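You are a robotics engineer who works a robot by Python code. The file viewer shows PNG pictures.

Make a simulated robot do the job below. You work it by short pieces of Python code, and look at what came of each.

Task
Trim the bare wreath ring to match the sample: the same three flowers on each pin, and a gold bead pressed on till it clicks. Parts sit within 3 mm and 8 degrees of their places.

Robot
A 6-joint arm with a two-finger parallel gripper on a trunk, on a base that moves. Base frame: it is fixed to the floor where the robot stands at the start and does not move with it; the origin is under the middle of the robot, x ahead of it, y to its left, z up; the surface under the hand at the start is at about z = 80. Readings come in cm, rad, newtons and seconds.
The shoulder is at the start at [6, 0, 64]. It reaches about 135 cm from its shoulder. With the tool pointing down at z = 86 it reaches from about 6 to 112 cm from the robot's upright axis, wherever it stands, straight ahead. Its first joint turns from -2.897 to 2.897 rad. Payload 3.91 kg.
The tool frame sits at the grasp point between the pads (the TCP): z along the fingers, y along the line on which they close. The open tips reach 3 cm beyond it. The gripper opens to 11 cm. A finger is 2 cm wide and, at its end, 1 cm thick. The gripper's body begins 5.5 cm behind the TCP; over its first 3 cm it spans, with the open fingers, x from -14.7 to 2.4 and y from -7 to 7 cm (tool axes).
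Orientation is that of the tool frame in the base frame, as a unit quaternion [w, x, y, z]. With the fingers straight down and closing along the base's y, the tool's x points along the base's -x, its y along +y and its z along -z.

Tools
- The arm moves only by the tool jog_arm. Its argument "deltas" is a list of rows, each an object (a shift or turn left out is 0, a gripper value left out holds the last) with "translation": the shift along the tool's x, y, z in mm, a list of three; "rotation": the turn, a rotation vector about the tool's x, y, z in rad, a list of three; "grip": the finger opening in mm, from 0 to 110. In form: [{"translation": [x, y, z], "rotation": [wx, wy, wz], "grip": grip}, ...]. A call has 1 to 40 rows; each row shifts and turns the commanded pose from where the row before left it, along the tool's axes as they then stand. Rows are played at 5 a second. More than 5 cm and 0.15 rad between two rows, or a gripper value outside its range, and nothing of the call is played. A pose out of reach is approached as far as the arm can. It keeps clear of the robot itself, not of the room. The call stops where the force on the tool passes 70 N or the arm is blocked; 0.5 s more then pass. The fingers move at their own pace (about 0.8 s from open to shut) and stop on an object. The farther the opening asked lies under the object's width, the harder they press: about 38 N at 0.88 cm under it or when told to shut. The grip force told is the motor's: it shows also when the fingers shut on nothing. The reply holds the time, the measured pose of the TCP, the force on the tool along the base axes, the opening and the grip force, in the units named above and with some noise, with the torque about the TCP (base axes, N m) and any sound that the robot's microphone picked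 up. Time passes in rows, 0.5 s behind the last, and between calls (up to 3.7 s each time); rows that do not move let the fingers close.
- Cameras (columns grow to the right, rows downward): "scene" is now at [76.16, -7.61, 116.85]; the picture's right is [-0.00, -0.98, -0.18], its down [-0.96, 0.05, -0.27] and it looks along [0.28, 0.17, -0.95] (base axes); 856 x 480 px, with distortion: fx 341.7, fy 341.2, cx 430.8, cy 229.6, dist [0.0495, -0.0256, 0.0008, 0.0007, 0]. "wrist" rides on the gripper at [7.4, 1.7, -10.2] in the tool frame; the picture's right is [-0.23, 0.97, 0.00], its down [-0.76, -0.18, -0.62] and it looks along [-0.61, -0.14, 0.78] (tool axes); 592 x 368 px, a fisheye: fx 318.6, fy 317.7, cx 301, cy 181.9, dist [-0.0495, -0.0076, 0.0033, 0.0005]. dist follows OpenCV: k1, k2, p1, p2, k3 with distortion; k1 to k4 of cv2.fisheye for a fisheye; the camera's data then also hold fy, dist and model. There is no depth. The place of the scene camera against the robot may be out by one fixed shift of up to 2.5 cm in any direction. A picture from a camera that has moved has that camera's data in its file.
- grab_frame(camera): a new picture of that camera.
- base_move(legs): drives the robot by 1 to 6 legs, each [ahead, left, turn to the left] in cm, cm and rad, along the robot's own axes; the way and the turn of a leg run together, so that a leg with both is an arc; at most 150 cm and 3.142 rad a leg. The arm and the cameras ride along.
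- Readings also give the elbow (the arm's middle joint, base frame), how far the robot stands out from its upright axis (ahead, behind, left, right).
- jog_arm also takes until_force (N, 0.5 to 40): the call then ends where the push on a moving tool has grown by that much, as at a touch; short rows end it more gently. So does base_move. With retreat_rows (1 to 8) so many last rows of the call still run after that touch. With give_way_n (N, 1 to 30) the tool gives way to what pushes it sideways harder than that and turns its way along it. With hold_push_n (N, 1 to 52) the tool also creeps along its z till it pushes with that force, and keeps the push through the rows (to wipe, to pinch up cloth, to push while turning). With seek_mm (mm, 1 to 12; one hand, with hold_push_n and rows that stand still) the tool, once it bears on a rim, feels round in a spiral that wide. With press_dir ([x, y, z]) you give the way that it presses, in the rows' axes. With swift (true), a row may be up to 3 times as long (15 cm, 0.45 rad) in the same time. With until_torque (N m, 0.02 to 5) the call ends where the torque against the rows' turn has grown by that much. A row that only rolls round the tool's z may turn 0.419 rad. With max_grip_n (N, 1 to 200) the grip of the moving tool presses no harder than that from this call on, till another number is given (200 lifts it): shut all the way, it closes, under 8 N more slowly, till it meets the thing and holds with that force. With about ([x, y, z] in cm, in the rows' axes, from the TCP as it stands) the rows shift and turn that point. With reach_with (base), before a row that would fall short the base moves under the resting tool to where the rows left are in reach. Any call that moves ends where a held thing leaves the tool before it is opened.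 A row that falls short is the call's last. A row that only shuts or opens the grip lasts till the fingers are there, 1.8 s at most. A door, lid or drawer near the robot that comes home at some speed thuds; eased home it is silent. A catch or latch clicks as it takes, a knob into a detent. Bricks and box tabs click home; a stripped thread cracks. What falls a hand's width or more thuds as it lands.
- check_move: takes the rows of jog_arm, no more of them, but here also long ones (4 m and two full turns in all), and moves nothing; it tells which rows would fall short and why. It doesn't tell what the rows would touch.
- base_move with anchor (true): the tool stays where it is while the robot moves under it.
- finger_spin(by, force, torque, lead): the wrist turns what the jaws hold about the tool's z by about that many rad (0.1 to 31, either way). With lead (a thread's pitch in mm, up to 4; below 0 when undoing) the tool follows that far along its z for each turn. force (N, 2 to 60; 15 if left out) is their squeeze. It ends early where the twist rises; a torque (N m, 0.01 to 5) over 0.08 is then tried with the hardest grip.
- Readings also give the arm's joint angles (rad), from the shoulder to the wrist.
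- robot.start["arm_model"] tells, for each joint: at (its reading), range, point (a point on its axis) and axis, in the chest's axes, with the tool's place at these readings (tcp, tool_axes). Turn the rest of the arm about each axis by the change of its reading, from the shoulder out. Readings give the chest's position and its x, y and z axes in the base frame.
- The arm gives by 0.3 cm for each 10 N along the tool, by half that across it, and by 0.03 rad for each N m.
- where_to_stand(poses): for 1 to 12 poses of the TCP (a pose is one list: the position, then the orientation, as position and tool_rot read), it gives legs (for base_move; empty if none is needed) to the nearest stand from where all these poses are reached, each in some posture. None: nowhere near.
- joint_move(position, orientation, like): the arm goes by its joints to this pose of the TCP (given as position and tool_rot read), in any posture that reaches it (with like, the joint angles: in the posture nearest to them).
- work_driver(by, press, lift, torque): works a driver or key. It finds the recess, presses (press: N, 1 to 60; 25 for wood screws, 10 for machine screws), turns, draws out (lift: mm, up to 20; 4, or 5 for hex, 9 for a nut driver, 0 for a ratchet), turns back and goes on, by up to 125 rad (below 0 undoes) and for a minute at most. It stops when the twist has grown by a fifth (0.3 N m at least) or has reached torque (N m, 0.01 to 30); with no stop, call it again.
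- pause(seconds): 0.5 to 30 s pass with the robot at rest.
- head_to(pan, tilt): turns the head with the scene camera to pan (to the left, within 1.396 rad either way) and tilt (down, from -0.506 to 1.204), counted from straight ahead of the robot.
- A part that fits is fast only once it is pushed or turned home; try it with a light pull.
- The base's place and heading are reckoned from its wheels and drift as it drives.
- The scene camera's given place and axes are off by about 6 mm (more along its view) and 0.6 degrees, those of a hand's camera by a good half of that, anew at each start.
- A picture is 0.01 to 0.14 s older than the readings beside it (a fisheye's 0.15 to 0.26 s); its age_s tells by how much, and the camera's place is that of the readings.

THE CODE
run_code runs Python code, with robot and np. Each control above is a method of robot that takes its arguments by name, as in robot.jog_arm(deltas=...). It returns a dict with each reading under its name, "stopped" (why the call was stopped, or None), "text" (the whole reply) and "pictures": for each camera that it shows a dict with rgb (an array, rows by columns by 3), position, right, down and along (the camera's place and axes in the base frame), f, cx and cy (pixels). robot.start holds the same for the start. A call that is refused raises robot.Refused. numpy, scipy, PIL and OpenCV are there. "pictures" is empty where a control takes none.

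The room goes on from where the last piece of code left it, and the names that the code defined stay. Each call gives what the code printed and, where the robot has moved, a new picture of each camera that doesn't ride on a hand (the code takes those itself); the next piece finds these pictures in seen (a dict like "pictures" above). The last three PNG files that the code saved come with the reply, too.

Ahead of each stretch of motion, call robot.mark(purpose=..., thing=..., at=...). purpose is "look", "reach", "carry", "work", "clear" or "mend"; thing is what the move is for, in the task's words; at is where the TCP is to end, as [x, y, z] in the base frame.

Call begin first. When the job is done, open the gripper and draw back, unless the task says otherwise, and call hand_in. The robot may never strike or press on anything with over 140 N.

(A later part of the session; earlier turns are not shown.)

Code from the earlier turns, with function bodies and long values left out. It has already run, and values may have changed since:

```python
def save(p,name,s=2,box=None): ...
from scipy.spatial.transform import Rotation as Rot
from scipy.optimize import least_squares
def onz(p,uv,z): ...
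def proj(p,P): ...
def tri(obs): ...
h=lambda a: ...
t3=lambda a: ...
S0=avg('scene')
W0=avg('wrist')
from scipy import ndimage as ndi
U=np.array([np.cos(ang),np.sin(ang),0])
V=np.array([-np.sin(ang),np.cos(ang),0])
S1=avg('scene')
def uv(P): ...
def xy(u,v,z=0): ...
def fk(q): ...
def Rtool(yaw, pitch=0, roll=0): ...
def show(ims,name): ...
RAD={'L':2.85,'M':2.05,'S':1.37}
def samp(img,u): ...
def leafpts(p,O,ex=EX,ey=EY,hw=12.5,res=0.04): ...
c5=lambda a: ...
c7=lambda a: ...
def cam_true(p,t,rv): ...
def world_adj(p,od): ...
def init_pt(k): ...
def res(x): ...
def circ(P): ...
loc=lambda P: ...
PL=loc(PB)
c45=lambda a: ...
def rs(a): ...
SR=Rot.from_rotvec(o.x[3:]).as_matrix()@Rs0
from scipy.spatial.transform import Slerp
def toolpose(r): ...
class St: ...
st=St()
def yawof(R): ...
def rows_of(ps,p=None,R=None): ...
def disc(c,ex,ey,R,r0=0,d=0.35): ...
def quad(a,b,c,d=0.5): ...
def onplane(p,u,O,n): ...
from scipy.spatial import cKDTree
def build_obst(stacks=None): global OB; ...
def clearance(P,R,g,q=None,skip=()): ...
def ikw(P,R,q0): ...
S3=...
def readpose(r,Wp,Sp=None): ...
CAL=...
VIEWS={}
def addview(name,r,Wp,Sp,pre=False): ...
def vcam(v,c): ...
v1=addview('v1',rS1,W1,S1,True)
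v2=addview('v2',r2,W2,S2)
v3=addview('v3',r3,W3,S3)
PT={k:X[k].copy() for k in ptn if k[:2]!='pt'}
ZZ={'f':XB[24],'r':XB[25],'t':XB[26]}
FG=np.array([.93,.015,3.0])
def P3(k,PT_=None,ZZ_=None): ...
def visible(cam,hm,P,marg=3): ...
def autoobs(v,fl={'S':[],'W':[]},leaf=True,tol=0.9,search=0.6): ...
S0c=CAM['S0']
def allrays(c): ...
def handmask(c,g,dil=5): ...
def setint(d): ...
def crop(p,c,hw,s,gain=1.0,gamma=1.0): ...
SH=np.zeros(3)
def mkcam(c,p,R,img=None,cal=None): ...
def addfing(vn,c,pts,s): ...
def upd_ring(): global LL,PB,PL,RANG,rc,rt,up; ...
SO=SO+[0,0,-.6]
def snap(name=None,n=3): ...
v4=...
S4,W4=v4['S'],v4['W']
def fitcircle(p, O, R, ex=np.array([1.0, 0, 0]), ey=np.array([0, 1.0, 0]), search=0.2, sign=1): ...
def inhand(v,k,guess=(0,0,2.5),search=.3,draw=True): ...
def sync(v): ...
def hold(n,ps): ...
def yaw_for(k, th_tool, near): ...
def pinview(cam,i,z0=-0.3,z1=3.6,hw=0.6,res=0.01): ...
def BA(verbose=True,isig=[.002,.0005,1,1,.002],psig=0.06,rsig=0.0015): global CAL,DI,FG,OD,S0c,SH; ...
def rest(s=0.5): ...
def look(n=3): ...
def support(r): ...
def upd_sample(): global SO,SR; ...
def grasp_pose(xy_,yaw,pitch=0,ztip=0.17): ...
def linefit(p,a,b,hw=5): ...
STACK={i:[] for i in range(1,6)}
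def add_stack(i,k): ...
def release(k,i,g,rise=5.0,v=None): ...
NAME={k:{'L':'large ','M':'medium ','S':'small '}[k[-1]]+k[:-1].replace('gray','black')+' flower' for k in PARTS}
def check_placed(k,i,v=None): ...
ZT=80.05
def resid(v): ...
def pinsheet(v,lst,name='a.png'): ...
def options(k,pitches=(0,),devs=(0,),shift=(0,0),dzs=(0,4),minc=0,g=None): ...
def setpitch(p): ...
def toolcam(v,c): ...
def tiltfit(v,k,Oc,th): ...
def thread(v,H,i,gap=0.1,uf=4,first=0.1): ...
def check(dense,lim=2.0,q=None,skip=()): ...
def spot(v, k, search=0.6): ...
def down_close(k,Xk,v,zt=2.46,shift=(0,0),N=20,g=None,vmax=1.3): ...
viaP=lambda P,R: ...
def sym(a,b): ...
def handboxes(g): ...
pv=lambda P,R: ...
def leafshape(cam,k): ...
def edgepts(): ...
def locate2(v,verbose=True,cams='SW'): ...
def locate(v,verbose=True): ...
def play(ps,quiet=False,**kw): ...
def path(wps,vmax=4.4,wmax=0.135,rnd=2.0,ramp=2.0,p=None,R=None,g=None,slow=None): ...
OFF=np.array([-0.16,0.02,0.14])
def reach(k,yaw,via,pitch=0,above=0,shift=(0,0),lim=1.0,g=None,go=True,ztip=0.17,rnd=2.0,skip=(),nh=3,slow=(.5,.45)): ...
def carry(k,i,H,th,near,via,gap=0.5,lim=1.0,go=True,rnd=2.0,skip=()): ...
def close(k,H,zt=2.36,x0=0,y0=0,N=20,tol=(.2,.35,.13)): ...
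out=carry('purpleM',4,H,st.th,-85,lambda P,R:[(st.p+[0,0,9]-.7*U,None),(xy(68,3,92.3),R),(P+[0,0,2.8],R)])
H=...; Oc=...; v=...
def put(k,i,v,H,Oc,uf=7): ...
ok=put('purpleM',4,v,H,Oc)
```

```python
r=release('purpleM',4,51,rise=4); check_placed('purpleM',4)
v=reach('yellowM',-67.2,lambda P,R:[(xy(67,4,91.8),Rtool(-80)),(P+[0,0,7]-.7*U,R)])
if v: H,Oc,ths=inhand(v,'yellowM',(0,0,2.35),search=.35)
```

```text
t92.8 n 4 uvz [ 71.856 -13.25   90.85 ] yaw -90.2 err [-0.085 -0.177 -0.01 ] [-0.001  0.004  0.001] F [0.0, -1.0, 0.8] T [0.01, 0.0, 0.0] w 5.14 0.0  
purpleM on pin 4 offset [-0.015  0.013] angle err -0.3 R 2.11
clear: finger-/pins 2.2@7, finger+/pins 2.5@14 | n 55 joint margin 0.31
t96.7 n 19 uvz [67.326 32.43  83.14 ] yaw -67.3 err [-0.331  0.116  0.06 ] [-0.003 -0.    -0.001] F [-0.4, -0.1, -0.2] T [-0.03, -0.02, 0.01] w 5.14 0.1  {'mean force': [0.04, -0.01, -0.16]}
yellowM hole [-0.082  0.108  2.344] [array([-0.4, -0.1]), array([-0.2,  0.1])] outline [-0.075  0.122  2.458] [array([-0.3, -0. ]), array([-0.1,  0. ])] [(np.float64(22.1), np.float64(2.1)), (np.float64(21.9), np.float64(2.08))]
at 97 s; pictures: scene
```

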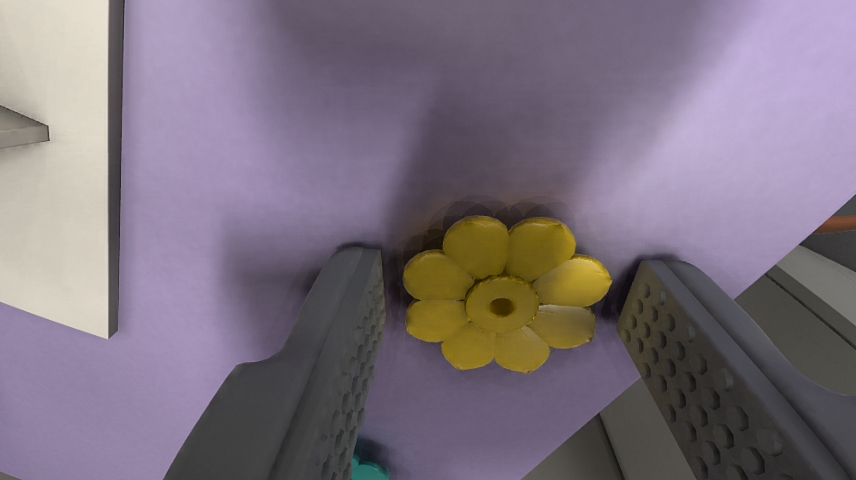

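```python
OFF=np.array([-0.2,0.0,0.09])
H,Oc,ths=close('yellowM',H)
assert 3.5<st.r['grip_width']<4.2 and abs(H[2]-2.36)<.25
out=carry('yellowM',3,H,st.th,-80,lambda P,R:[(st.p+[0,0,8]-.7*U,None),(P+[0,0,2.8],R)])
def good(out,i):
    v,H,Oc=out; e=((P3('pt%d'%i)-v['p'])@v['R']@st.Rf)[:2]-Oc[:2]
    return np.linalg.norm(e)<.22 and np.linalg.norm(H[:2]-Oc[:2])<.06 and np.abs(np.degrees(st.tilt[3:5])).max()<3
if out and good(out,3): v,H,Oc=out; ok=put('yellowM',3,v,H,Oc); print(ok)
```

```text
t97.7 n 1 uvz [67.525 32.346 83.35 ] yaw -67.3 err [-0.151 -0.004  0.27 ] [-0.005  0.004 -0.001] F [0.2, 0.6, 0.5] T [-0.01, 0.01, 0.04] w 3.78 17.6  {'mean force': [-0.13, -0.17, 0.1]}
yellowM hole [-0.07  -0.001  2.327] [array([-0.1, -0. ]), array([-0.,  0.])] outline [-0.059  0.01   2.435] [array([-0.2, -0. ]), array([-0.1,  0. ])] [(np.float64(22.2), np.float64(2.09)), (np.float64(22.6), np.float64(2.06))]
  tilt deg [0.4 1.5] centre [-0.07   0.006  2.451] th 22.6 R 2.09
yaw -89.9
clear: finger-/pins 2.0@50, finger+/pins 2.0@50 | n 51 joint margin 0.31
held part clear 2.8 pins
t101.6 n 19 uvz [67.569 -5.72  89.62 ] yaw -90.1 err [-0.285  0.055  0.063] [ 0.     0.    -0.002] F [-0.2, 0.1, 0.8] T [0.0, 0.02, 0.01] w 3.78 17.4  {'mean force': [0.11, -0.23, 0.13]}
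locate2 [('S', 81, 6), ('W', 125, 9)] d [ 0.04   0.041 -0.029] [-0.422  0.522 -3.816] [ 0.014 -0.015] rms 0.49
yellowM hole [-0.057  0.014  2.303] [array([0.5, 0.1]), array([ 0.2, -0.1])] outline [-0.05   0.009  2.461] [array([0.3, 0. ]), array([ 0.1, -0. ])] [(np.float64(22.2), np.float64(2.11)), (np.float64(23.0), np.float64(2.09))]
  tilt deg [0.2 1.1] centre [-0.057  0.003  2.465] th 22.5 R 2.11
pin in tool [-0.142  0.032  3.625]
d [ 0.003 -0.091 -2.575]
t103.9 n 10 uvz [67.694 -5.788 87.05 ] yaw -90.1 err [-0.178  0.056  0.068] [ 0.     0.    -0.002] F [0.7, 1.0, -0.8] T [-0.01, 0.01, -0.03] w 3.78 17.4  
  tilt deg [-0.3  1.3] centre [-0.06   0.005  2.47 ] th 23.0 R 2.10
True
at 104 s; pictures: scene
```

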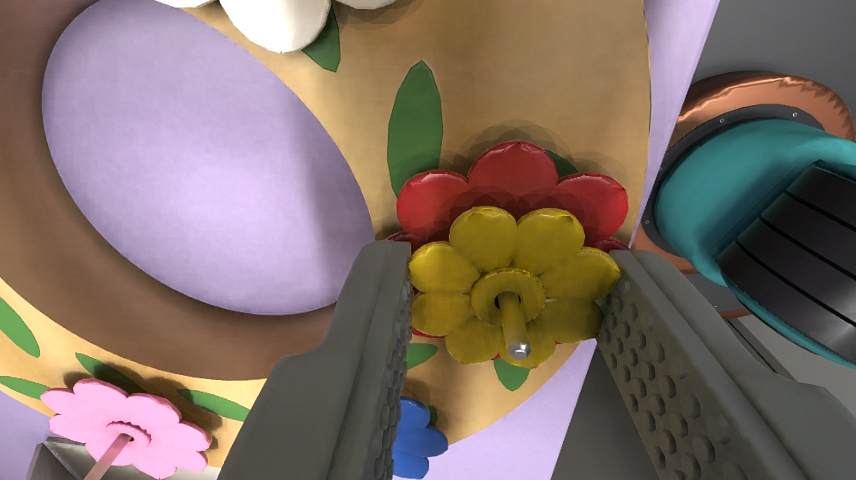

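```python
r=release('yellowM',3,51,rise=4); check_placed('yellowM',3)
v=reach('tealM',-103.7,lambda P,R:[(xy(67,4,91.5),Rtool(-90)),(P+[0,0,7]-.7*U,R)])
if v: H,Oc,ths=inhand(v,'tealM',(0,0,2.35),search=.4)
```

```text
t105.5 n 4 uvz [67.705 -5.847 91.21 ] yaw -90.1 err [-0.178 -0.004  0.228] [ 0.     0.003 -0.002] F [-0.6, 0.1, 0.4] T [0.02, 0.01, 0.01] w 5.08 0.1  
yellowM on pin 3 offset [0.023 0.055] angle err -0.5 R 2.11
clear: finger+/pins 2.3@6 | n 56 joint margin 0.32
t109.9 n 19 uvz [68.675 41.687 83.19 ] yaw -103.7 err [-0.124  0.176  0.06 ] [0.003 0.002 0.   ] F [0.2, -0.2, -0.8] T [-0.01, 0.01, -0.02] w 5.08 0.0  {'mean force': [0.18, 0.07, 0.04]}
tealM hole [-0.232  0.001  2.386] [array([-0.2, -0. ]), array([-0.1,  0. ])] outline [-0.22  -0.007  2.494] [array([-0.8, -0.1]), array([-0.3,  0.1])] [(np.float64(22.3), np.float64(2.06)), (np.float64(22.2), np.float64(2.07))]
at 110 s; pictures: scene
```

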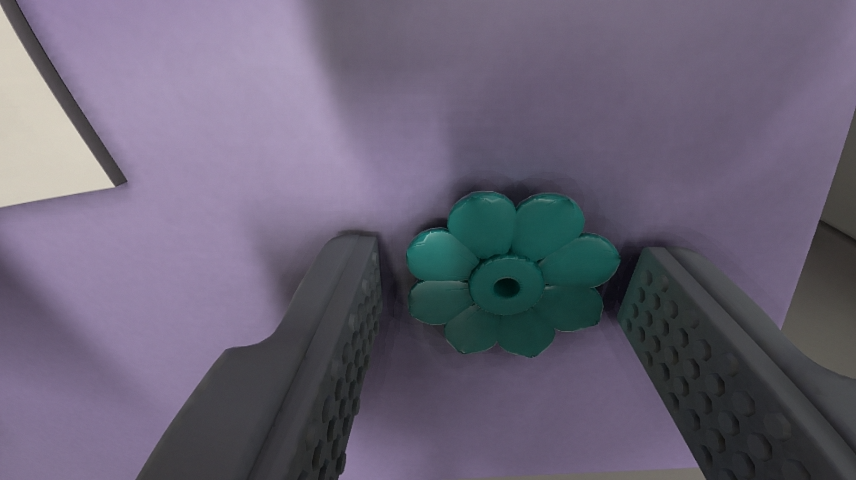

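```python
H,Oc,ths=close('tealM',H)
assert 3.5<st.r['grip_width']<4.2 and abs(H[2]-2.36)<.25
out=carry('tealM',1,H,st.th,-45,lambda P,R:[(st.p+[0,0,8]-1*U,None),(xy(67,12,92.3),Rtool(-65)),(xy(70,2.5,92.6),R),(P+[0,0,2.8]-.3*V,R)],lim=1.2)
if out and good(out,1): v,H,Oc=out; ok=put('tealM',1,v,H,Oc); print(ok)
```

```text
t111.1 n 2 uvz [68.617 41.299 83.19 ] yaw -103.6 err [-0.182 -0.035  0.086] [-0.004 -0.     0.002] F [1.0, -0.1, -0.5] T [0.01, 0.02, 0.0] w 3.82 18.0  
tealM hole [0.095 0.008 2.386] [array([0.3, 0. ]), array([ 0.1, -0. ])] outline [ 0.116 -0.003  2.502] [array([-0.5, -0.1]), array([-0.2,  0.1])] [(np.float64(22.5), np.float64(2.06)), (np.float64(22.7), np.float64(2.06))]
  tilt deg [0.1 0.4] centre [ 0.117 -0.011  2.496] th 22.4 R 2.07
yaw -44.9
clear: cam/board 1.8@61, finger+/pins 2.0@64, finger-/pins 2.0@64, headup/board 2.2@35 | n 65 joint margin 0.34
held part clear 2.7 pins
t116.0 n 22 uvz [80.011  1.743 89.62 ] yaw -44.9 err [-0.145 -0.029  0.004] [-0.002  0.001 -0.   ] F [0.7, 0.4, 0.0] T [0.03, 0.0, 0.01] w 3.82 18.6  {'mean force': [-0.14, 0.12, -0.31]}
locate2 [('S', 86, 6), ('W', 148, 13)] d [-0.041 -0.008 -0.017] [-0.443  0.968 -2.433] [ 0.019 -0.02 ] rms 0.51
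tealM hole [0.1   0.012 2.381] [array([-0.1, -0. ]), array([-0.,  0.])] outline [0.107 0.004 2.522] [array([-0.7, -0.1]), array([-0.3,  0.1])] [(np.float64(22.8), np.float64(2.11)), (np.float64(22.3), np.float64(2.06))]
  tilt deg [0.8 1.5] centre [0.102 0.001 2.532] th 22.4 R 2.09
pin in tool [0.164 0.068 3.728]
d [ 0.015  0.082 -2.609]
t118.3 n 10 uvz [79.876  1.809 87.03 ] yaw -44.9 err [-0.281 -0.021  0.023] [-0.002  0.001 -0.   ] F [-0.3, -0.9, 0.4] T [-0.02, 0.0, 0.04] w 3.82 18.6  
  tilt deg [0.3 1.1] centre [ 0.101 -0.006  2.526] th 22.2 R 2.09
True
at 118 s; pictures: scene
```

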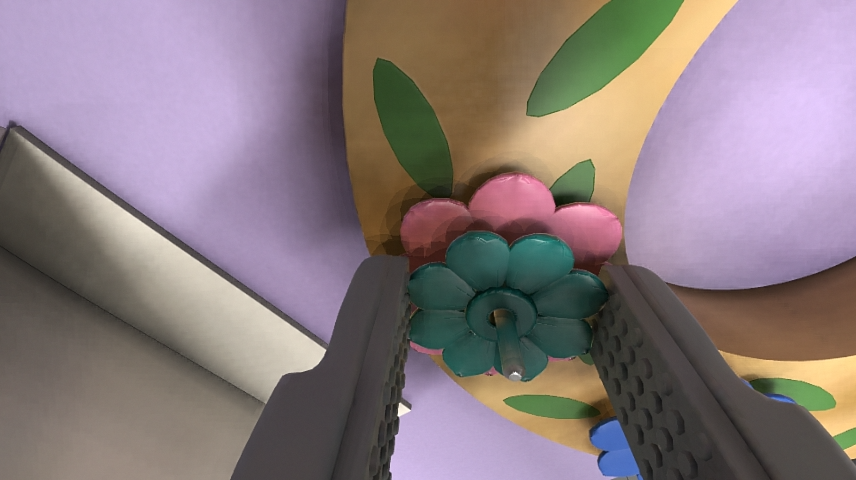

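```python
Bp=SO-SR[:,2]*2.95
for nm,cam,u in [('BR',vcam(v2,'S'),h((889,157))),('TR',vcam(v2,'S'),h((729,799))),('TL',vcam(v1,'W'),t3((1714,660))),('L edge',vcam(v2,'S'),h((2,296))),('L edge',vcam(v2,'S'),h((48,252))),('top',vcam(v2,'S'),h((2,645)))]:
    P=onplane(cam,u,Bp,SR[:,2]); print(nm,(P-SO)@SR,uv(P))
P,e=tri([(vcam(v2,'S'),h((729,799))),(S0c,h((789,594)))]); print('TR tri',(P-SO)@SR,uv(P),e)
options('whiteM',(-22,-18,-15,15,18),minc=0.2,dzs=(0,3,8))
```

```text
BR [-13.353 -12.809  -2.95 ] [92.046 10.276 80.677]
TR [-13.442  16.031  -2.95 ] [ 77.658  10.984 105.663]
TL [15.125 15.154 -2.95 ] [ 79.563  39.489 104.839]
L edge [13.393  6.274 -2.95 ] [83.902 37.514 97.149]
L edge [13.326  4.259 -2.95 ] [84.904 37.391 95.404]
top [ 6.061 16.091 -2.95 ] [ 78.63   30.463 105.671]
TR tri [-13.474  16.018  -3.019] [ 77.603  10.955 105.617] [array([ 0.6, -0.1]), array([-0.8, -0. ])]
whiteM [89.3 43.7] -179/-22:0.7 headlow/board | -179/-18:0.7 headlow/board | -179/-15:0.6 headlow/board | -134/-22:0.6 forearm/board | -134/-18:0.2 headlow/board | -89/-22:0.7 neck/board | -89/-18:0.3 neck/board | -44/-22:0.5 headlow/board | -44/-18:0.3 headlow/board | -44/-15:0.2 headlow/board | 1/15:0.8 forearm/board | 1/18:1.1 forearm/board | 46/15:0.4 forearm/board | 46/18:0.5 forearm/board | 91/15:0.7 forearm/board | 91/18:1.2 forearm/board | 136/15:0.4 forearm/board | 136/18:1.1 forearm/board
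at 118 s; pictures: none, as the robot has not moved
```

```python
Sf=lambda a,b,c:SO+SR@np.array([a,b,c])
pts=np.vstack([quad(Sf(-13.45,-13.4,z),Sf(13.45,-13.4,z),Sf(-13.45,16.1,z),.4) for z in (-2.95,-3.3)]); OB['board']=(pts,cKDTree(pts))
r=release('tealM',1,51,rise=4); check_placed('tealM',1)
viaP=lambda P,R:[(xy(86,0,98),Rtool(-35,3)),(xy(89,8,108),Rtool(-15,8)),(xy(90,38,108),Rtool(0,15)),(P+[0,0,14]+.5*U+.5*V,R),(P+[0,0,6],R)]
v=reach('whiteM',0.8,viaP,pitch=18,above=2.5,lim=0.7,rnd=3,nh=4,ztip=0.12,go=False)
```

```text
t120.0 n 4 uvz [80.029  1.808 91.07 ] yaw -44.9 err [-0.131 -0.051  0.063] [-0.002  0.001 -0.   ] F [-0.1, -0.3, 0.5] T [0.01, 0.01, -0.02] w 5.11 0.1  
tealM on pin 1 offset [0.004 0.054] angle err 0.1 R 2.09
clear: cam/board 0.6@2, forearm/board 0.8@80, rail/board 1.4@80, neck/wall 1.6@66, froot-/board 2.2@79 | n 81 joint margin 0.19
at 120 s; pictures: scene
```

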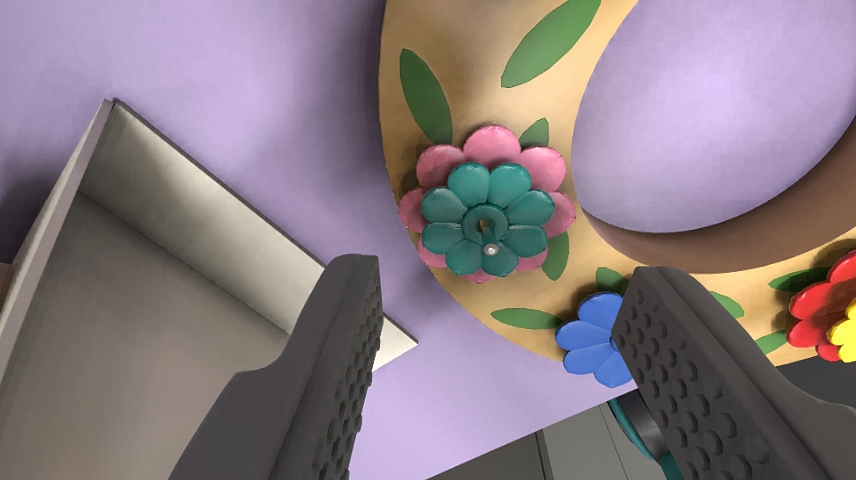

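```python
viaP=lambda P,R:[(xy(81.5,-2.5,95),Rtool(-35,2)),(xy(88,3,107.5),Rtool(-15,8)),(xy(89.3,38,108),Rtool(0,15)),(P+[0,0,14]-.5*U+.7*V,R),(P+[0,0,6],R)]
v=reach('whiteM',0.8,viaP,pitch=19,above=2.5,lim=0.7,rnd=3,nh=4,ztip=0.12)
if v: Xk,ths=spot(v,'whiteM'); save(v['W'],'w.png',2)
```

```text
clear: forearm/board 0.9@83, cam/board 1.3@0, rail/board 1.5@83, neck/wall 1.7@82, froot-/board 2.2@82 | n 84 joint margin 0.20
t125.8 n 26 uvz [90.234 43.733 85.68 ] yaw 0.6 err [-0.194  0.024 -0.046] [-0.003  0.002 -0.002] F [-1.2, -0.3, -0.1] T [0.03, -0.01, -0.01] w 5.11 0.1  {'mean force': [0.11, -0.02, -0.04]}
whiteM at [89.359 43.622 80.515] moved [-0.003 -0.074 -0.153] [array([-0.3, -0. ]), array([-0.2,  0. ])] [(np.float64(12.8), np.float64(2.06), np.float64(9.0)), (np.float64(12.7), np.float64(2.07), np.float64(10.9))]
at 126 s; pictures: scene, w.png
```

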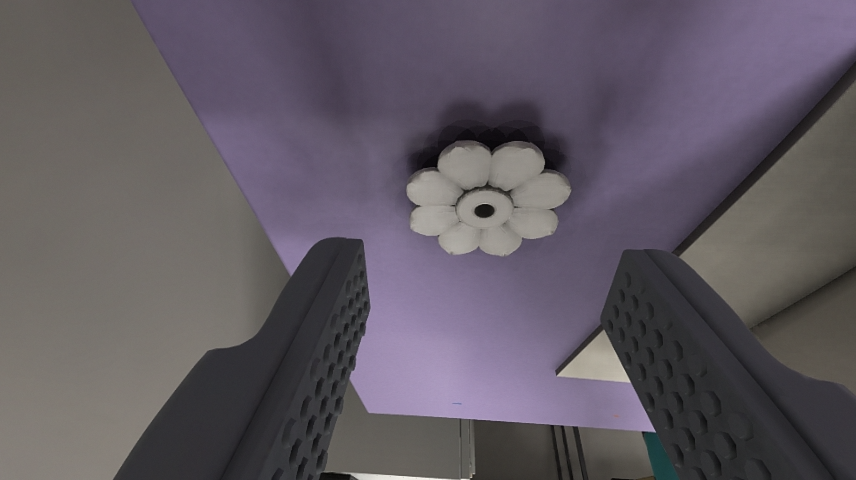

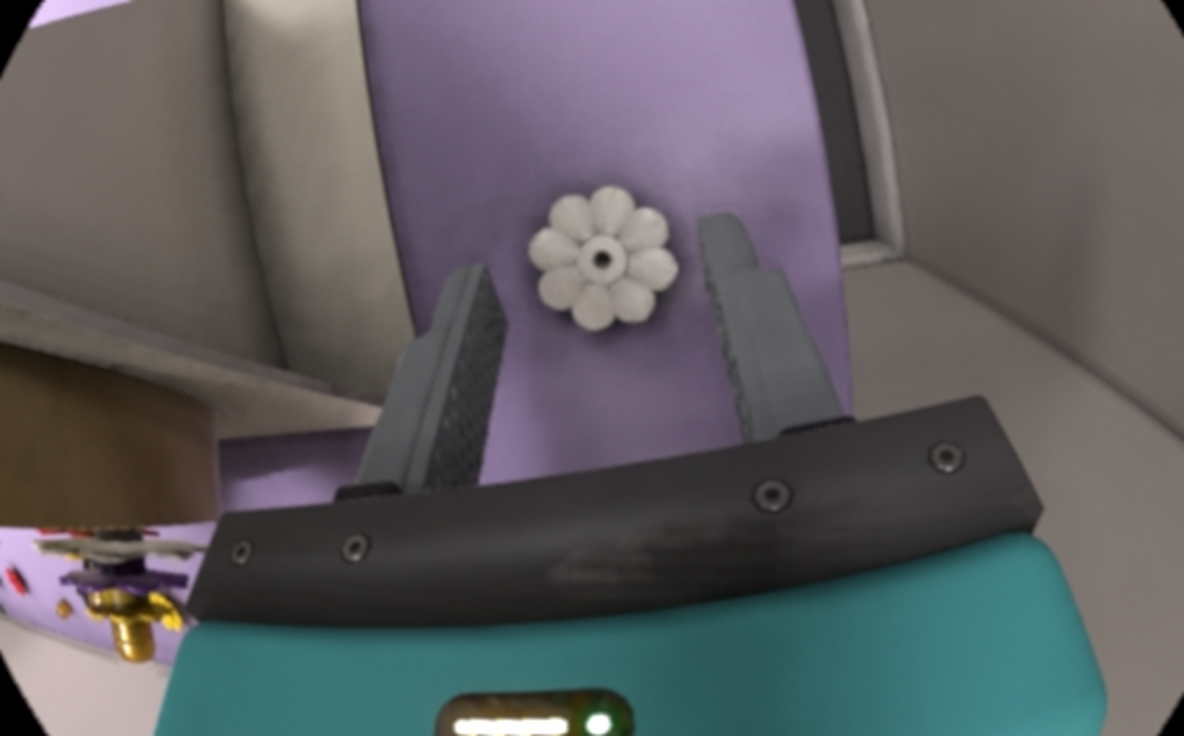

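```python
Sp=v['S']; cs=vcam(v,'S'); pr=lambda sx,sy:proj(cs,v['p']+v['R']@np.array([sx*FG[0],sy*(v['g']/2+FG[1]),FG[2]]))[0]
print([pr(*a).round(1) for a in [(-1,1),(1,1),(-1,-1),(1,-1)]])
show([crop(Sp,(360,273),54,6,1,.5),crop(Sp,(620,283),54,6,1,.5)],'a.png')
```

```text
[array([363. , 245.2]), array([370.2, 311.3]), array([620.6, 255.5]), array([597. , 323.1])]
at 126 s; pictures: a.png
```

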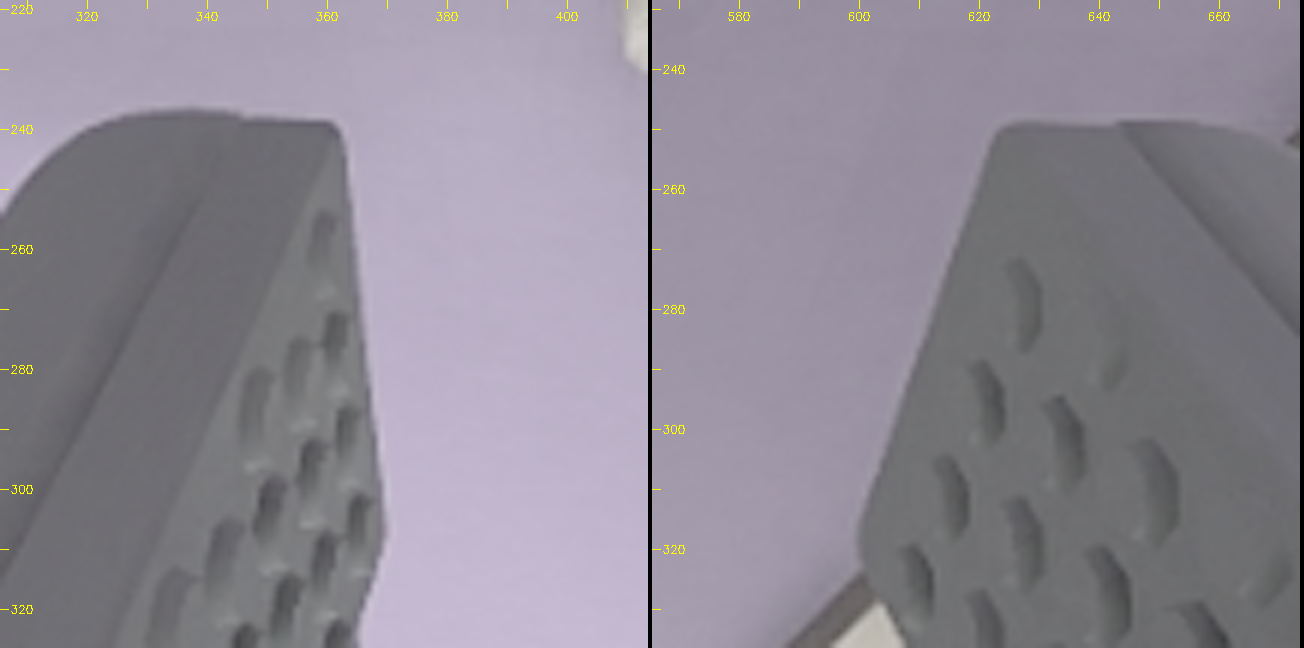

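```python
obsf=np.array([(362.3,238.7),(370,308),(623,249),(599.5,319.5)]); SH0=SH.copy(); CS0=CAL['S'][0].copy()
def ff(d):
    global SH,cs
    SH=SH0+[0,0,d[0]]; CAL['S']=(CS0+[0,0,d[0]],CAL['S'][1]); cs=vcam(v,'S')
    return (np.array([pr(*a) for a in [(-1,1),(1,1),(-1,-1),(1,-1)]])-obsf).ravel()
o=least_squares(ff,[0.3]); print(o.x,ff(o.x))
Xk,ths=spot(v,'whiteM',search=.3)
H,Oc,ths=down_close('whiteM',Xk,v,zt=2.40); print('in true tool frame',st.Rf@Oc)
```

```text
[0.493] [-0.421  0.787 -0.69  -0.921  0.386  0.609 -0.348 -0.66 ]
whiteM at [89.333 43.641 80.672] moved [-0.026 -0.051  0.004] [array([-0.3, -0. ]), array([-0.1,  0. ])] [(np.float64(12.8), np.float64(2.07), np.float64(9.0)), (np.float64(12.7), np.float64(2.07), np.float64(10.9))]
d [-0.04  -0.057 -2.423]
t127.7 n 5 uvz [90.373 43.586 83.47 ] yaw 0.7 err [-0.044 -0.089  0.167] [-0.001 -0.001 -0.002] F [0.2, 0.2, 0.1] T [0.0, 0.01, -0.04] w 3.82 17.9  {'mean force': [0.01, -0.2, -0.16]}
whiteM hole [ 0.933 -0.004  2.533] [array([-0.4, -0.1]), array([-0.2,  0. ])] outline [ 0.928 -0.004  2.608] [array([-0.3, -0. ]), array([-0.1,  0. ])] [(np.float64(22.6), np.float64(2.07)), (np.float64(22.3), np.float64(2.08))]
  tilt deg [ 1.  -0.3] centre [ 0.934 -0.012  2.607] th 22.0 R 2.06
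in true tool frame [ 0.029 -0.004  2.768]
at 128 s; pictures: scene
```

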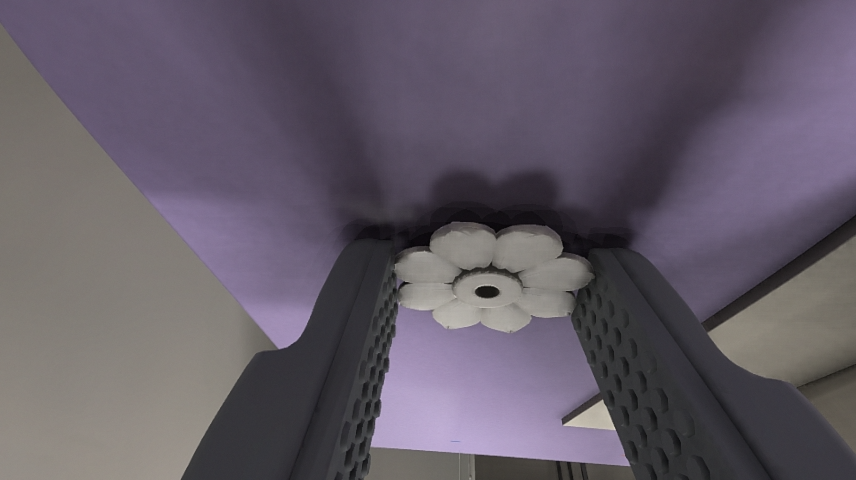

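```python
pv=lambda P,R:[(st.p+[0,0,6],None),(st.p+[0,0,15]-.5*U+.6*V,None),(xy(89.3,38,108),None),(xy(87,3,108),Rtool(-15,19)),(P+[0,0,8]+3*U-1.5*V,R),(P+[0,0,3],R)]
out=carry('whiteM',2,H,22.3,-45,pv,lim=0.7,rnd=3)
if out: v,H,Oc=out; st.th=22.3; print(good(out,2)); pinsheet(v,[('S',3),('W',1),('W',3),('W',5)])
```

```text
yaw -45.1
clear: forearm/board 0.9@0, rail/board 1.5@0, neck/wall 1.6@5, finger-/pins 2.1@89, finger+/pins 2.1@89 | n 90 joint margin 0.12
held part clear 2.8 pins
t134.1 n 28 uvz [72.504  0.8   89.68 ] yaw -44.9 err [ 0.004  0.027 -0.083] [ 0.005 -0.003  0.002] F [0.9, -0.2, -0.8] T [0.04, 0.0, -0.01] w 3.81 17.5  {'mean force': [-0.36, 0.19, -0.11]}
locate2 [('S', 83, 6), ('W', 40, 4)] d [ 0.05  -0.047  0.04 ] [-0.109 -0.347 -2.908] [0.022 0.011] rms 0.78
whiteM hole [0.93  0.001 2.539] [array([0., 0.]), array([ 0., -0.])] outline [ 0.927 -0.015  2.633] [array([-1. , -0.1]), array([-0.4,  0.1])] [(np.float64(23.4), np.float64(2.09)), (np.float64(22.3), np.float64(2.08))]
  tilt deg [0.4 0.1] centre [ 0.936 -0.015  2.624] th 22.3 R 2.07
pin in tool [ 1.075 -0.101  3.794]
True
at 134 s; pictures: scene, a.png
```

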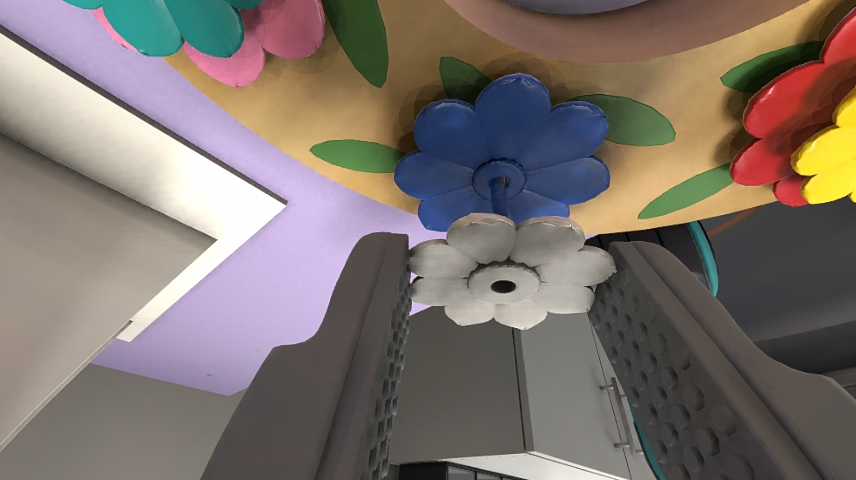

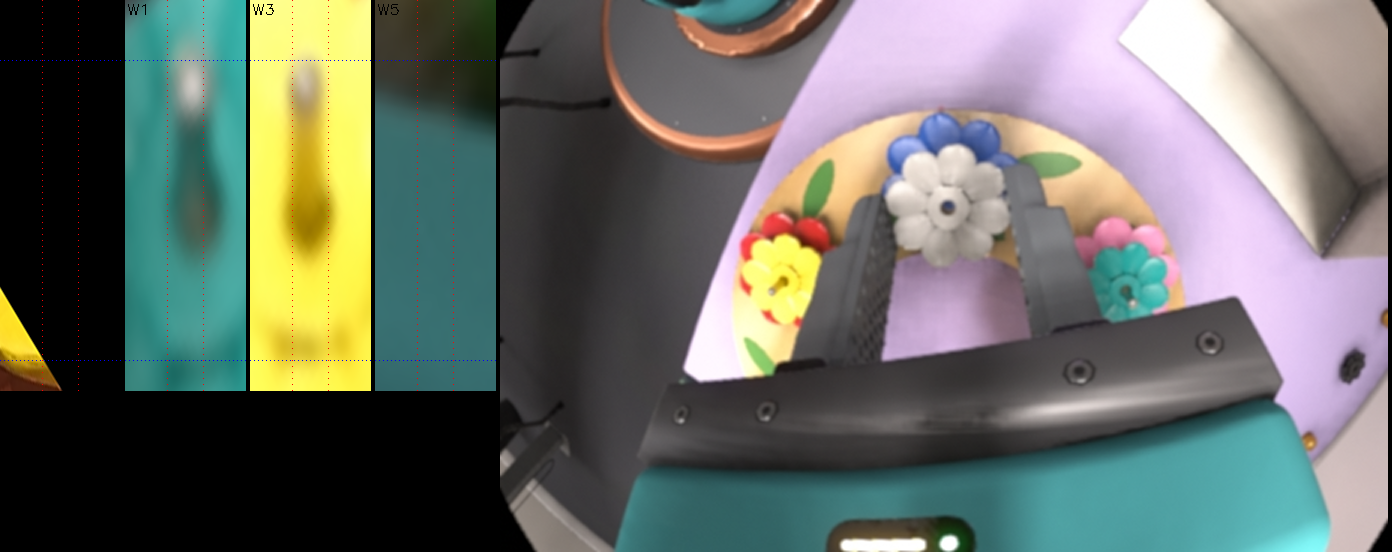

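```python
rest(.5); v=look()
for cams in ('S','W','SW'):
    locate2(v,cams=cams); print('pin in tool',(P3('pt2')-v['p'])@v['R']@st.Rf)
H,Oc,ths=inhand(v,'whiteM',H,search=.12)
cl=clearance(v['p']-[0,0,2.65],v['R'],51); print({k:round(float(d),1) for k,d in cl.items() if d<2.5})
if min(d for k,d in cl.items() if k.startswith(('head','neck','cam','rail')))>0.6: ok=put('whiteM',2,v,H,Oc); print(ok)
```

```text
t 134.6 [72.502  0.81  89.67 ] err [ 0.004  0.037 -0.093] [ 0.005 -0.003  0.002] [-0.09, -0.15, 0.07] [0.2, 0.3, 0.4] 3.81
code24:38: RuntimeWarning: invalid value encountered in cast
  ui=np.clip(u.round().astype(int),0,[Wd-1,H-1]); return ok&(hm[ui[:,1],ui[:,0]]==0)
locate2 [('S', 83, 6)] d [ 0.042 -0.    -0.003] [-0.056  1.087 -1.234] [0.02 0.  ] rms 0.55
pin in tool [ 1.021 -0.122  3.745]
locate2 [('W', 43, 4)] d [ 0.02  -0.021 -0.006] [ 0.115 -0.162 -1.252] [-0.    -0.017] rms 0.35
pin in tool [ 1.028 -0.096  3.742]
locate2 [('S', 83, 6), ('W', 42, 4)] d [ 0.037 -0.006  0.001] [ 0.168  0.483 -2.044] [ 0.02  -0.014] rms 0.50
pin in tool [ 1.023 -0.118  3.749]
whiteM hole [ 0.931 -0.001  2.539] [array([-0., -0.]), array([-0.,  0.])] outline [ 0.932 -0.014  2.63 ] [array([-1.1, -0.1]), array([-0.4,  0.1])] [(np.float64(23.2), np.float64(2.09)), (np.float64(22.3), np.float64(2.08))]
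{'finger+/ring': 0.9, 'finger-/ring': 0.9, 'finger-/pins': 2.4, 'headlow/pins': 2.1, 'finger+/stacks': 0.3, 'finger-/stacks': 0.2}
d [-0.142  0.015 -2.497]
t136.9 n 10 uvz [72.246  0.659 87.21 ] yaw -44.9 err [-0.134 -0.078 -0.056] [ 0.005 -0.003  0.002] F [0.2, -0.4, 0.0] T [-0.02, 0.0, 0.01] w 3.81 17.4  
  tilt deg [ 0.4 -0. ] centre [ 0.925 -0.002  2.615] th 22.2 R 2.08
True
at 137 s; pictures: scene
```

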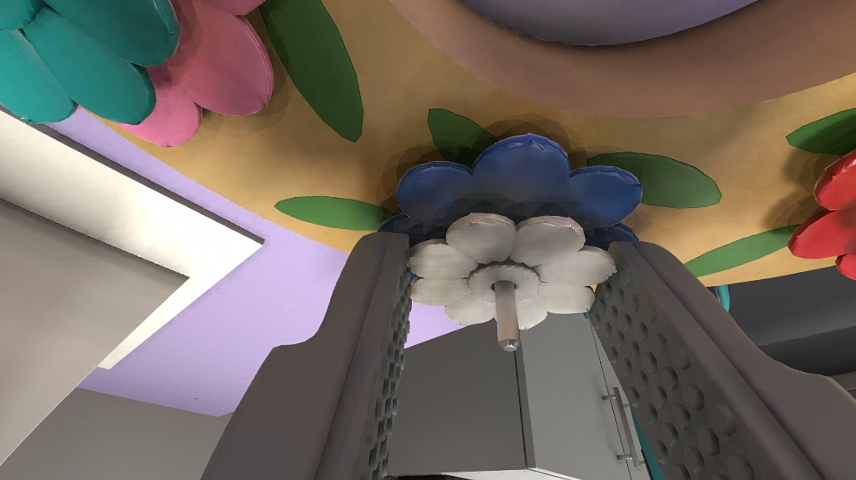

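```python
r=release('whiteM',2,51,rise=4); check_placed('whiteM',2)
# sample bead tops by triangulation
for nm,obs in {'bottom':[(S0c,(np.array([1134,232])+.5)/5-.5+[140,70]),(vcam(VIEWS['v2w'],'W'),t3((1253,230)))],'low right':[(S0c,(np.array([1393,260])+.5)/5-.5+[140,70]),(vcam(VIEWS['v2w'],'W'),t3((1113,197)))],'low left':[(S0c,(np.array([722,175])+.5)/5-.5+[140,70]),(vcam(VIEWS['v2w'],'W'),t3((1436,240)))]}.items():
    P,e=tri(obs); print(nm,uv(P),(P-SO)@SR,e)
print(PL)
pts=np.vstack([disc(Sf(*q,z),SR[:,0],SR[:,1],R,d=.25) for q in PL for z,R in ((.75,2.87),(1.55,2.08),(2.35,1.4),(2.8,.65),(3.1,.65),(3.4,.65),(3.7,.62),(4.0,.5),(4.2,.2))]); OB['sstack']=(pts,cKDTree(pts))
def far_opts(k,yaws,pitches,shifts,wid=None,pos=None,top=6):
    out=[]; wid=wid or RAD[k[-1]]*1.88; pos=PT[k] if pos is None else pos
    for y in yaws:
        for pit in pitches:
            for s in shifts:
                ax=Rtool(y)[:2,1]; ax=ax*np.sign(ax@U[:2]); P,R=grasp_pose(pos-s*ax,y,pit); g=(wid+2*(s+.4))*10; q,_=ikw(P,R,st.q); cl={}
                for dz in (0,2,5):
                    for a,b in clearance(P+[0,0,dz],R,g,q).items(): cl[a]=min(b,cl.get(a,99))
                a=sorted(cl,key=cl.get); out.append((cl[a[0]],'%.0f/%d/s%.1f: '%(y,pit,s)+' '.join('%s %.2f'%(b,cl[b]) for b in a[:3])))
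    print(k); [print('  ',t) for c,t in sorted(out,reverse=True)[:top]]
far_opts('orangeM',(-101,-95,79,85,90),(-12,0,8,12,16),(.6,1.0,1.4),top=10)
```

```text
t138.5 n 4 uvz [72.202  0.783 91.27 ] yaw -44.9 err [-0.154  0.052  0.004] [ 0.003 -0.002  0.002] F [0.7, 0.4, 0.4] T [-0.04, 0.0, 0.02] w 5.1 0.0  
whiteM on pin 2 offset [-0.056  0.057] angle err 0.4 R 2.13
bottom [96.385 23.501 87.768] [ 0.061 -8.464  3.772] [array([-0.4,  0.1]), array([-0.3,  0.1])]
low right [94.12  16.419 91.163] [-7.136 -4.59   3.815] [array([-0.,  0.]), array([-0.,  0.])]
low left [94.871 30.921 91.108] [ 7.386 -4.612  3.81 ] [array([-0.4,  0.1]), array([-0.3,  0.1])]
[[-7.633  3.742]
 [-7.206 -4.5  ]
 [ 0.008 -8.499]
 [ 7.215 -4.496]
 [ 7.631  3.737]]
orangeM
   90/16/s0.6: body/wall 0.27 headlow/sstack 0.49 headup/sstack 0.49
   90/12/s0.6: froot+/sstack 0.26 body/wall 0.27 headlow/sstack 0.49
   85/12/s1.0: finger+/sstack 0.19 body/wall 0.24 froot+/sstack 0.44
   85/16/s1.0: body/wall 0.13 finger+/sstack 0.25 body/sstack 0.39
   85/8/s1.0: finger+/sstack 0.09 froot+/sstack 0.13 body/wall 0.31
   79/0/s1.0: froot+/sstack 0.09 headup/wall 0.22 finger+/sstack 0.33
   90/8/s0.6: froot+/sstack 0.08 body/wall 0.27 headlow/sstack 0.49
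   79/8/s1.4: froot+/sstack 0.04 finger+/sstack 0.15 headup/wall 0.17
   90/0/s0.6: froot+/sstack 0.03 body/wall 0.27 rail/sstack 0.48
   90/-12/s0.6: froot+/sstack 0.03 body/wall 0.27 headlow/sstack 0.35
at 138 s; pictures: scene
```

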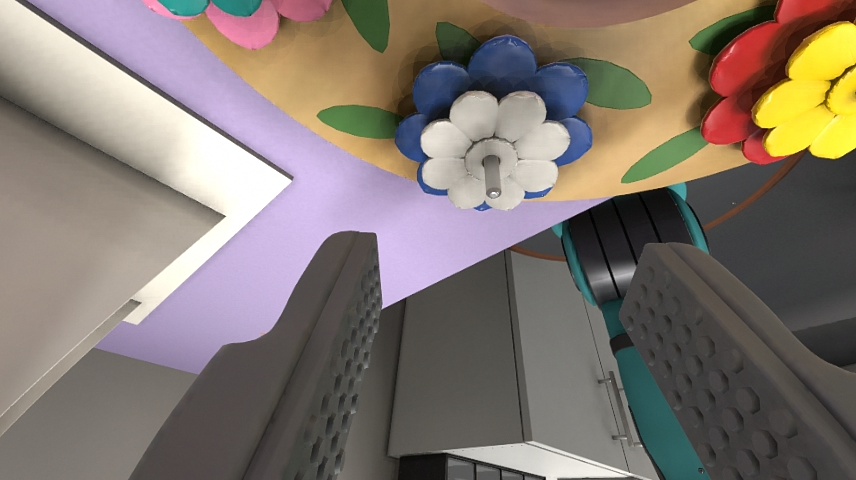

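```python
def edgefit(p,a,b,hw=4,n=10):
    a=np.array(a,float);b=np.array(b,float); d=(b-a)/np.linalg.norm(b-a); nn=np.array([-d[1],d[0]]); out=[]; g=ndi.gaussian_filter(p['f32'].sum(2),.8)
    for t in np.linspace(0,1,n):
        s=np.arange(-hw,hw+.01,.1); pr=np.mean([ndi.map_coordinates(g,((a+t*(b-a)+k*d)[None]+s[:,None]*nn)[:,::-1].T,order=3) for k in range(-2,3)],0); out.append(a+t*(b-a)+s[np.argmax(np.abs(np.gradient(pr)))]*nn)
    return np.array(out)
allp=[]
for cam,img,a,b in [(S0c,S0,h((519,850)),h((494,950))),(vcam(v1,'S'),S1,h((409,75)),h((437,290))),(vcam(v1,'W'),W0,t3((1441,8)),t3((1438,88)))]:
    P=uv(onz(cam,edgefit(img,a,b),0)); allp.append(P); print(P[[0,4,9],:2].round(1).tolist(),np.degrees(np.polyfit(P[:,0],P[:,1],1)[0]).round(2))
P=np.vstack(allp); print('slope deg',np.degrees(np.polyfit(P[:,0],P[:,1],1)[0]))
for cam,img,a,b in [(S0c,S0,h((490,138)),h((1540,180))),(vcam(v3,'S'),S3,(82,279),(240,10)),(vcam(v4,'S'),S4,(45,5),(225,300))]:
    e=edgefit(img,a,b,hw=7); print(uv(onz(cam,e,80.0))[:,:2].round(2).T)
show([crop(S4,(130,150),60,6,1,.8),crop(S3,(110,260),60,6,1,.8)],'a.png')
```

```text
[[31.0, 78.7], [24.4, 78.7], [16.3, 78.7]] -0.23
[[49.5, 78.8], [35.6, 78.8], [15.3, 78.9]] -0.03
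[[60.1, 79.2], [65.9, 79.2], [73.1, 79.2]] 0.22
slope deg 0.5036676820603255
[[107.8  107.58 107.63 107.69 107.67 107.68 107.66 107.73 107.76 107.72]
 [ 49.03  39.09  29.91  21.36  13.41   6.06  -0.73  -7.01 -12.89 -18.46]]
[[107.73 107.74 107.76 107.79 107.81 107.81 107.83 107.83 107.85 107.85]
 [ 47.82  42.07  36.98  32.42  28.31  24.59  21.21  18.11  15.29  12.69]]
[[107.4  107.87 107.88 107.88 107.87 107.88 107.85 107.85 107.84 107.83]
 [ -4.17  -3.13  -2.12  -1.04   0.12   1.39   2.78   4.33   6.06   8.02]]
at 138 s; pictures: a.png
```

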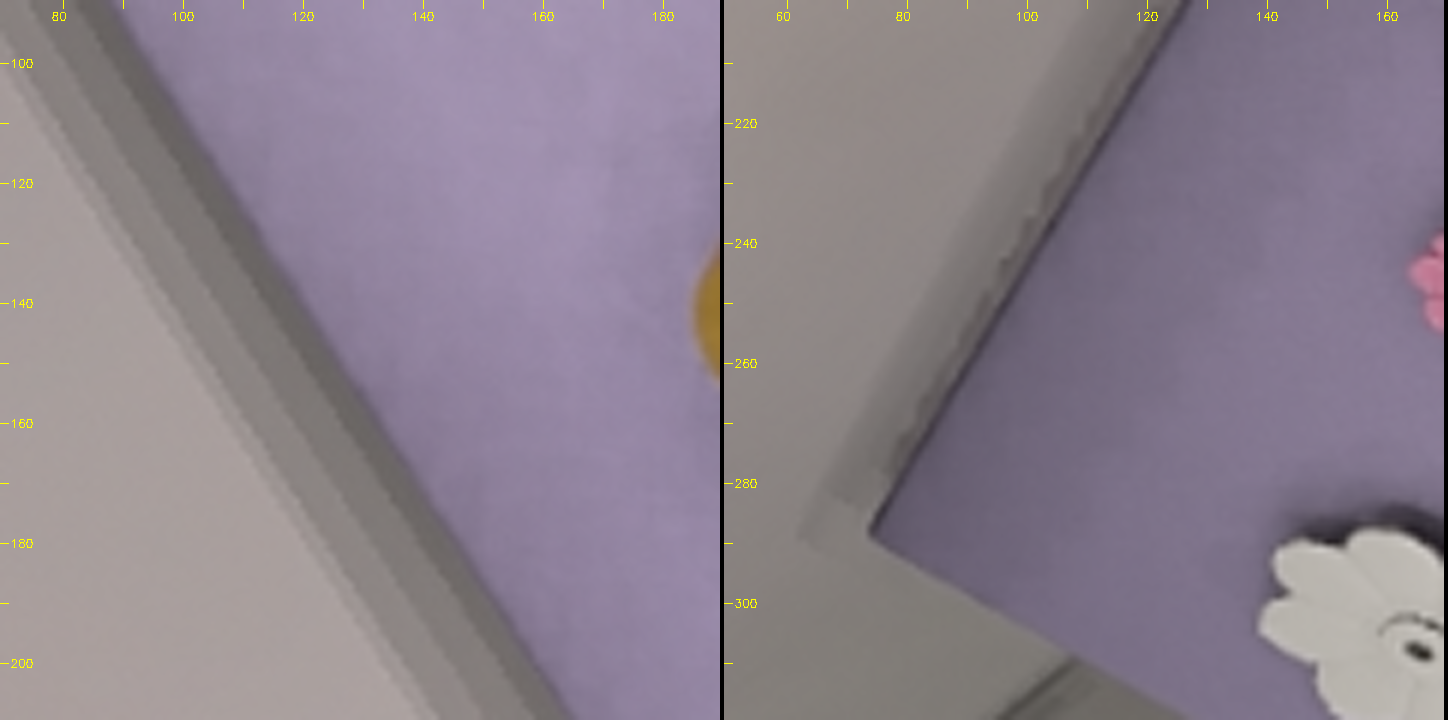

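```python
WALL=108.25; pts=quad(xy(WALL,-30,ZT),xy(WALL,60,ZT),xy(WALL,-30,135),0.35); OB['wall']=(pts,cKDTree(pts))
pts=np.vstack([disc(Sf(*q,z),SR[:,0],SR[:,1],R,d=.25) for q in PL for z,R in ((.75,2.87),(1.55,2.08),(2.35,1.4),(2.7,.64),(3.0,.64),(3.3,.64),(3.6,.55),(3.85,.25))]); OB['sstack']=(pts,cKDTree(pts))
def handboxes(g):
    w=g/20
    return {'finger+':([-1,w,.8],[1,w+1.15,3]),'finger-':([-1,-w-1.15,.8],[1,-w,3]),'froot+':([-1.1,w,-7],[1.1,w+1.6,.8]),'froot-':([-1.1,-w-1.6,-7],[1.1,-w,.8]),
     'rail':([-2.35,-5.6,-7.5],[2.35,5.6,-5.55]),'body':([-2.2,-6.1,-13],[2.2,6.1,-7.5]),'wrist':([-4.5,-4.5,-25],[4.5,4.5,-13]),'cam':([2.4,-0.3,-13],[9.3,3.8,-9.2]),
     'headlow':([-7,-4.8,-8],[-2,5.8,-2.7]),'headup':([-7.5,-5.2,-16.5],[-2,5.8,-8]),'neck':([-11,-3.7,-17],[-2,3.7,-8])}
far_opts('orangeM',(-101,-97,79,83),(-12,0,6,10,14),(.4,.7,1.0),top=10)
for k,ys in {'pinkS':(-93,87),'yellowS':(-93,87),'blackS':(-74,-82,106,-119),'redS':(-68,-113,112,-90),'whiteS':(85,130,-95)}.items(): far_opts(k,ys,(0,),(0,.4,.8,1.2,1.6),top=4)
```

```text
orangeM
   -101/14/s0.4: froot-/sstack 0.55 rail/sstack 0.59 body/wall 0.61
   -97/14/s0.4: body/wall 0.52 froot-/sstack 0.67 rail/sstack 0.69
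   -101/10/s0.4: body/wall 0.48 froot-/sstack 0.55 headlow/sstack 0.55
   83/-12/s0.4: body/wall 0.48 rail/sstack 0.66 froot+/sstack 0.67
   79/-12/s0.4: headup/wall 0.45 body/wall 0.55 froot+/sstack 0.55
   -97/10/s0.4: body/wall 0.43 rail/sstack 0.64 froot-/sstack 0.67
   83/14/s1.0: body/wall 0.36 froot+/sstack 0.41 finger+/sstack 0.43
   -101/6/s0.4: body/wall 0.34 headlow/sstack 0.38 froot-/sstack 0.57
   -97/6/s0.4: body/wall 0.34 rail/sstack 0.63 froot-/sstack 0.67
   83/6/s0.7: body/wall 0.32 froot+/sstack 0.39 headup/wall 0.51
pinkS
   87/0/s1.2: body/sstack 1.34 rail/sstack 1.42 body/wall 1.48
   87/0/s1.6: rail/sstack 1.11 body/sstack 1.18 cam/sstack 1.72
   87/0/s0.8: body/wall 1.08 body/sstack 1.56 rail/wall 1.57
   87/0/s0.4: body/wall 0.68 rail/wall 1.18 headup/wall 1.31
yellowS
   -93/0/s1.2: body/sstack 0.84 body/wall 0.88 rail/sstack 1.34
   -93/0/s0.8: body/wall 0.48 rail/wall 0.98 headlow/wall 1.00
   -93/0/s1.6: body/sstack 0.44 rail/sstack 0.94 body/wall 1.28
   -93/0/s0.4: body/wall 0.08 rail/wall 0.58 headlow/wall 0.60
blackS
   -82/0/s1.6: headup/wall 1.00 headlow/wall 1.08 body/wall 1.44
   -82/0/s1.2: headup/wall 0.61 headlow/wall 0.69 body/wall 1.05
   106/0/s0.8: neck/sstack 0.50 body/wall 0.51 rail/wall 0.94
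   -82/0/s0.8: headup/wall 0.24 headlow/wall 0.29 body/wall 0.67
redS
   -90/0/s1.6: body/wall 1.42 headlow/wall 1.72 headup/wall 1.72
   -90/0/s1.2: body/wall 1.02 headlow/wall 1.32 headup/wall 1.32
   112/0/s1.6: body/wall 0.94 rail/wall 1.34 wrist/wall 1.55
   -90/0/s0.8: body/wall 0.62 headlow/wall 0.92 headup/wall 0.92
whiteS
   130/0/s0.0: wrist/sheet -0.37 wrist/wall -0.34 cam/wall -0.17
   130/0/s0.4: wrist/sheet -0.58 wrist/wall -0.16 body/sheet 0.00
   130/0/s0.8: wrist/sheet -0.79 body/sheet -0.19 wrist/wall 0.09
   130/0/s1.2: wrist/sheet -1.00 body/sheet -0.40 wrist/wall 0.40
at 138 s; pictures: none, as the robot has not moved
```

```python
def axis_shift(yaw,s):
    ax=Rtool(yaw)[:,1]; ax=ax*np.sign(ax@U); return (-s*ax@U,-s*ax@V)
sh=axis_shift(-101.2,0.45)
viaP=lambda P,R:[(xy(80,-3,96),Rtool(-55,15)),(xy(97,-1,99),Rtool(-98,13)),(xy(100,10,99),R),(P+[0,0,14]-1.0*U,R)]
reach('orangeM',-101.2,viaP,pitch=13,above=0,shift=sh,g=54,rnd=2,go=False,ztip=.12)
P,R=grasp_pose(PT['orangeM']+sh[0]*U[:2]+sh[1]*V[:2],-101.2,13,.12)
for dz in (0,2,4,6,8,10): print(dz,{k:round(float(d),2) for k,d in sorted(clearance(P+[0,0,dz],R,54).items(),key=lambda t:t[1])[:5]})
```

```text
clear: froot-/sstack 0.3@65, headup/sstack 0.5@69, rail/sstack 0.5@71, body/wall 0.6@71, headlow/sstack 0.7@68, finger-/sstack 0.7@65, rail/wall 1.0@71, headlow/wall 1.5@71, cam/wall 1.6@71, headup/wall 1.7@71, headlow/sring 1.9@71, neck/sstack 2.0@69, wrist/wall 2.0@71, froot+/wall 2.2@71, body/sstack 2.4@71 | n 72 joint margin 0.44
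0 {'froot-/sstack': 0.52, 'rail/sstack': 0.53, 'headup/sstack': 0.56, 'body/wall': 0.61, 'headlow/sstack': 0.85}
2 {'froot-/sstack': 0.52, 'body/wall': 0.61, 'headup/sstack': 0.67, 'headlow/sstack': 0.73, 'rail/wall': 0.99}
4 {'froot-/sstack': 0.55, 'body/wall': 0.62, 'rail/wall': 0.99, 'headlow/sstack': 1.13, 'finger-/sstack': 1.44}
6 {'body/wall': 0.61, 'froot-/sstack': 0.86, 'rail/wall': 0.99, 'finger-/sstack': 1.13, 'headlow/sstack': 1.39}
8 {'body/wall': 0.61, 'rail/wall': 0.99, 'finger-/sstack': 1.42, 'headlow/wall': 1.5, 'cam/wall': 1.6}
10 {'body/wall': 0.61, 'rail/wall': 0.99, 'headlow/wall': 1.5, 'cam/wall': 1.6, 'headup/wall': 1.73}
at 138 s; pictures: none, as the robot has not moved
```

```python
setpitch(13); st.G=P.copy()
wps=[(a-OFF,b,54) for a,b in viaP(P,R)[:3]+[(P+[0,0,13.5]-1.0*U,R),(P+[0,0,9]-0.35*U,R)]]
ps,dn=path(wps,rnd=2,slow=(.5,.4)); d,q=check([(a+OFF,b,c) for a,b,c in dn],2)
if d>0.8:
    robot.mark(purpose='reach',thing=NAME['orangeM'],at=[float(a) for a in P]); play(hold(4,ps)); v=look(); print(support(st.r))
    Xk,ths=spot(v,'orangeM',search=.3); save(v['W'],'w.png',2)
    print('pred bead top',[proj(vcam(v,c),Sf(*PL[2],3.8)) for c in 'SW'])
```

```text
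clear: body/wall 1.0@61, rail/wall 1.3@61, finger-/sstack 1.7@61, headlow/wall 1.8@61, cam/wall 1.9@61 | n 62 joint margin 0.44
t143.1 n 23 uvz [101.149  23.764  92.3  ] yaw -101.3 err [-0.271  0.007  0.083] [ 0.003  0.002 -0.001] F [0.7, 0.1, -0.9] T [0.0, 0.02, 0.0] w 5.3 0.1  {'mean force': [-0.12, -0.1, 0.08]}
(112.2, 5.99, 5.3)
orangeM at [102.14   24.343  80.749] moved [0.029 0.077 0.082] [array([-0.1, -0. ]), array([-0.1,  0. ])] [(np.float64(1.9), np.float64(2.09), np.float64(8.1)), (np.float64(2.1), np.float64(2.07), np.float64(8.7))]
pred bead top [array([[757.696, 148.64 ]]), array([[231.004, 174.764]])]
at 143 s; pictures: scene, w.png
```

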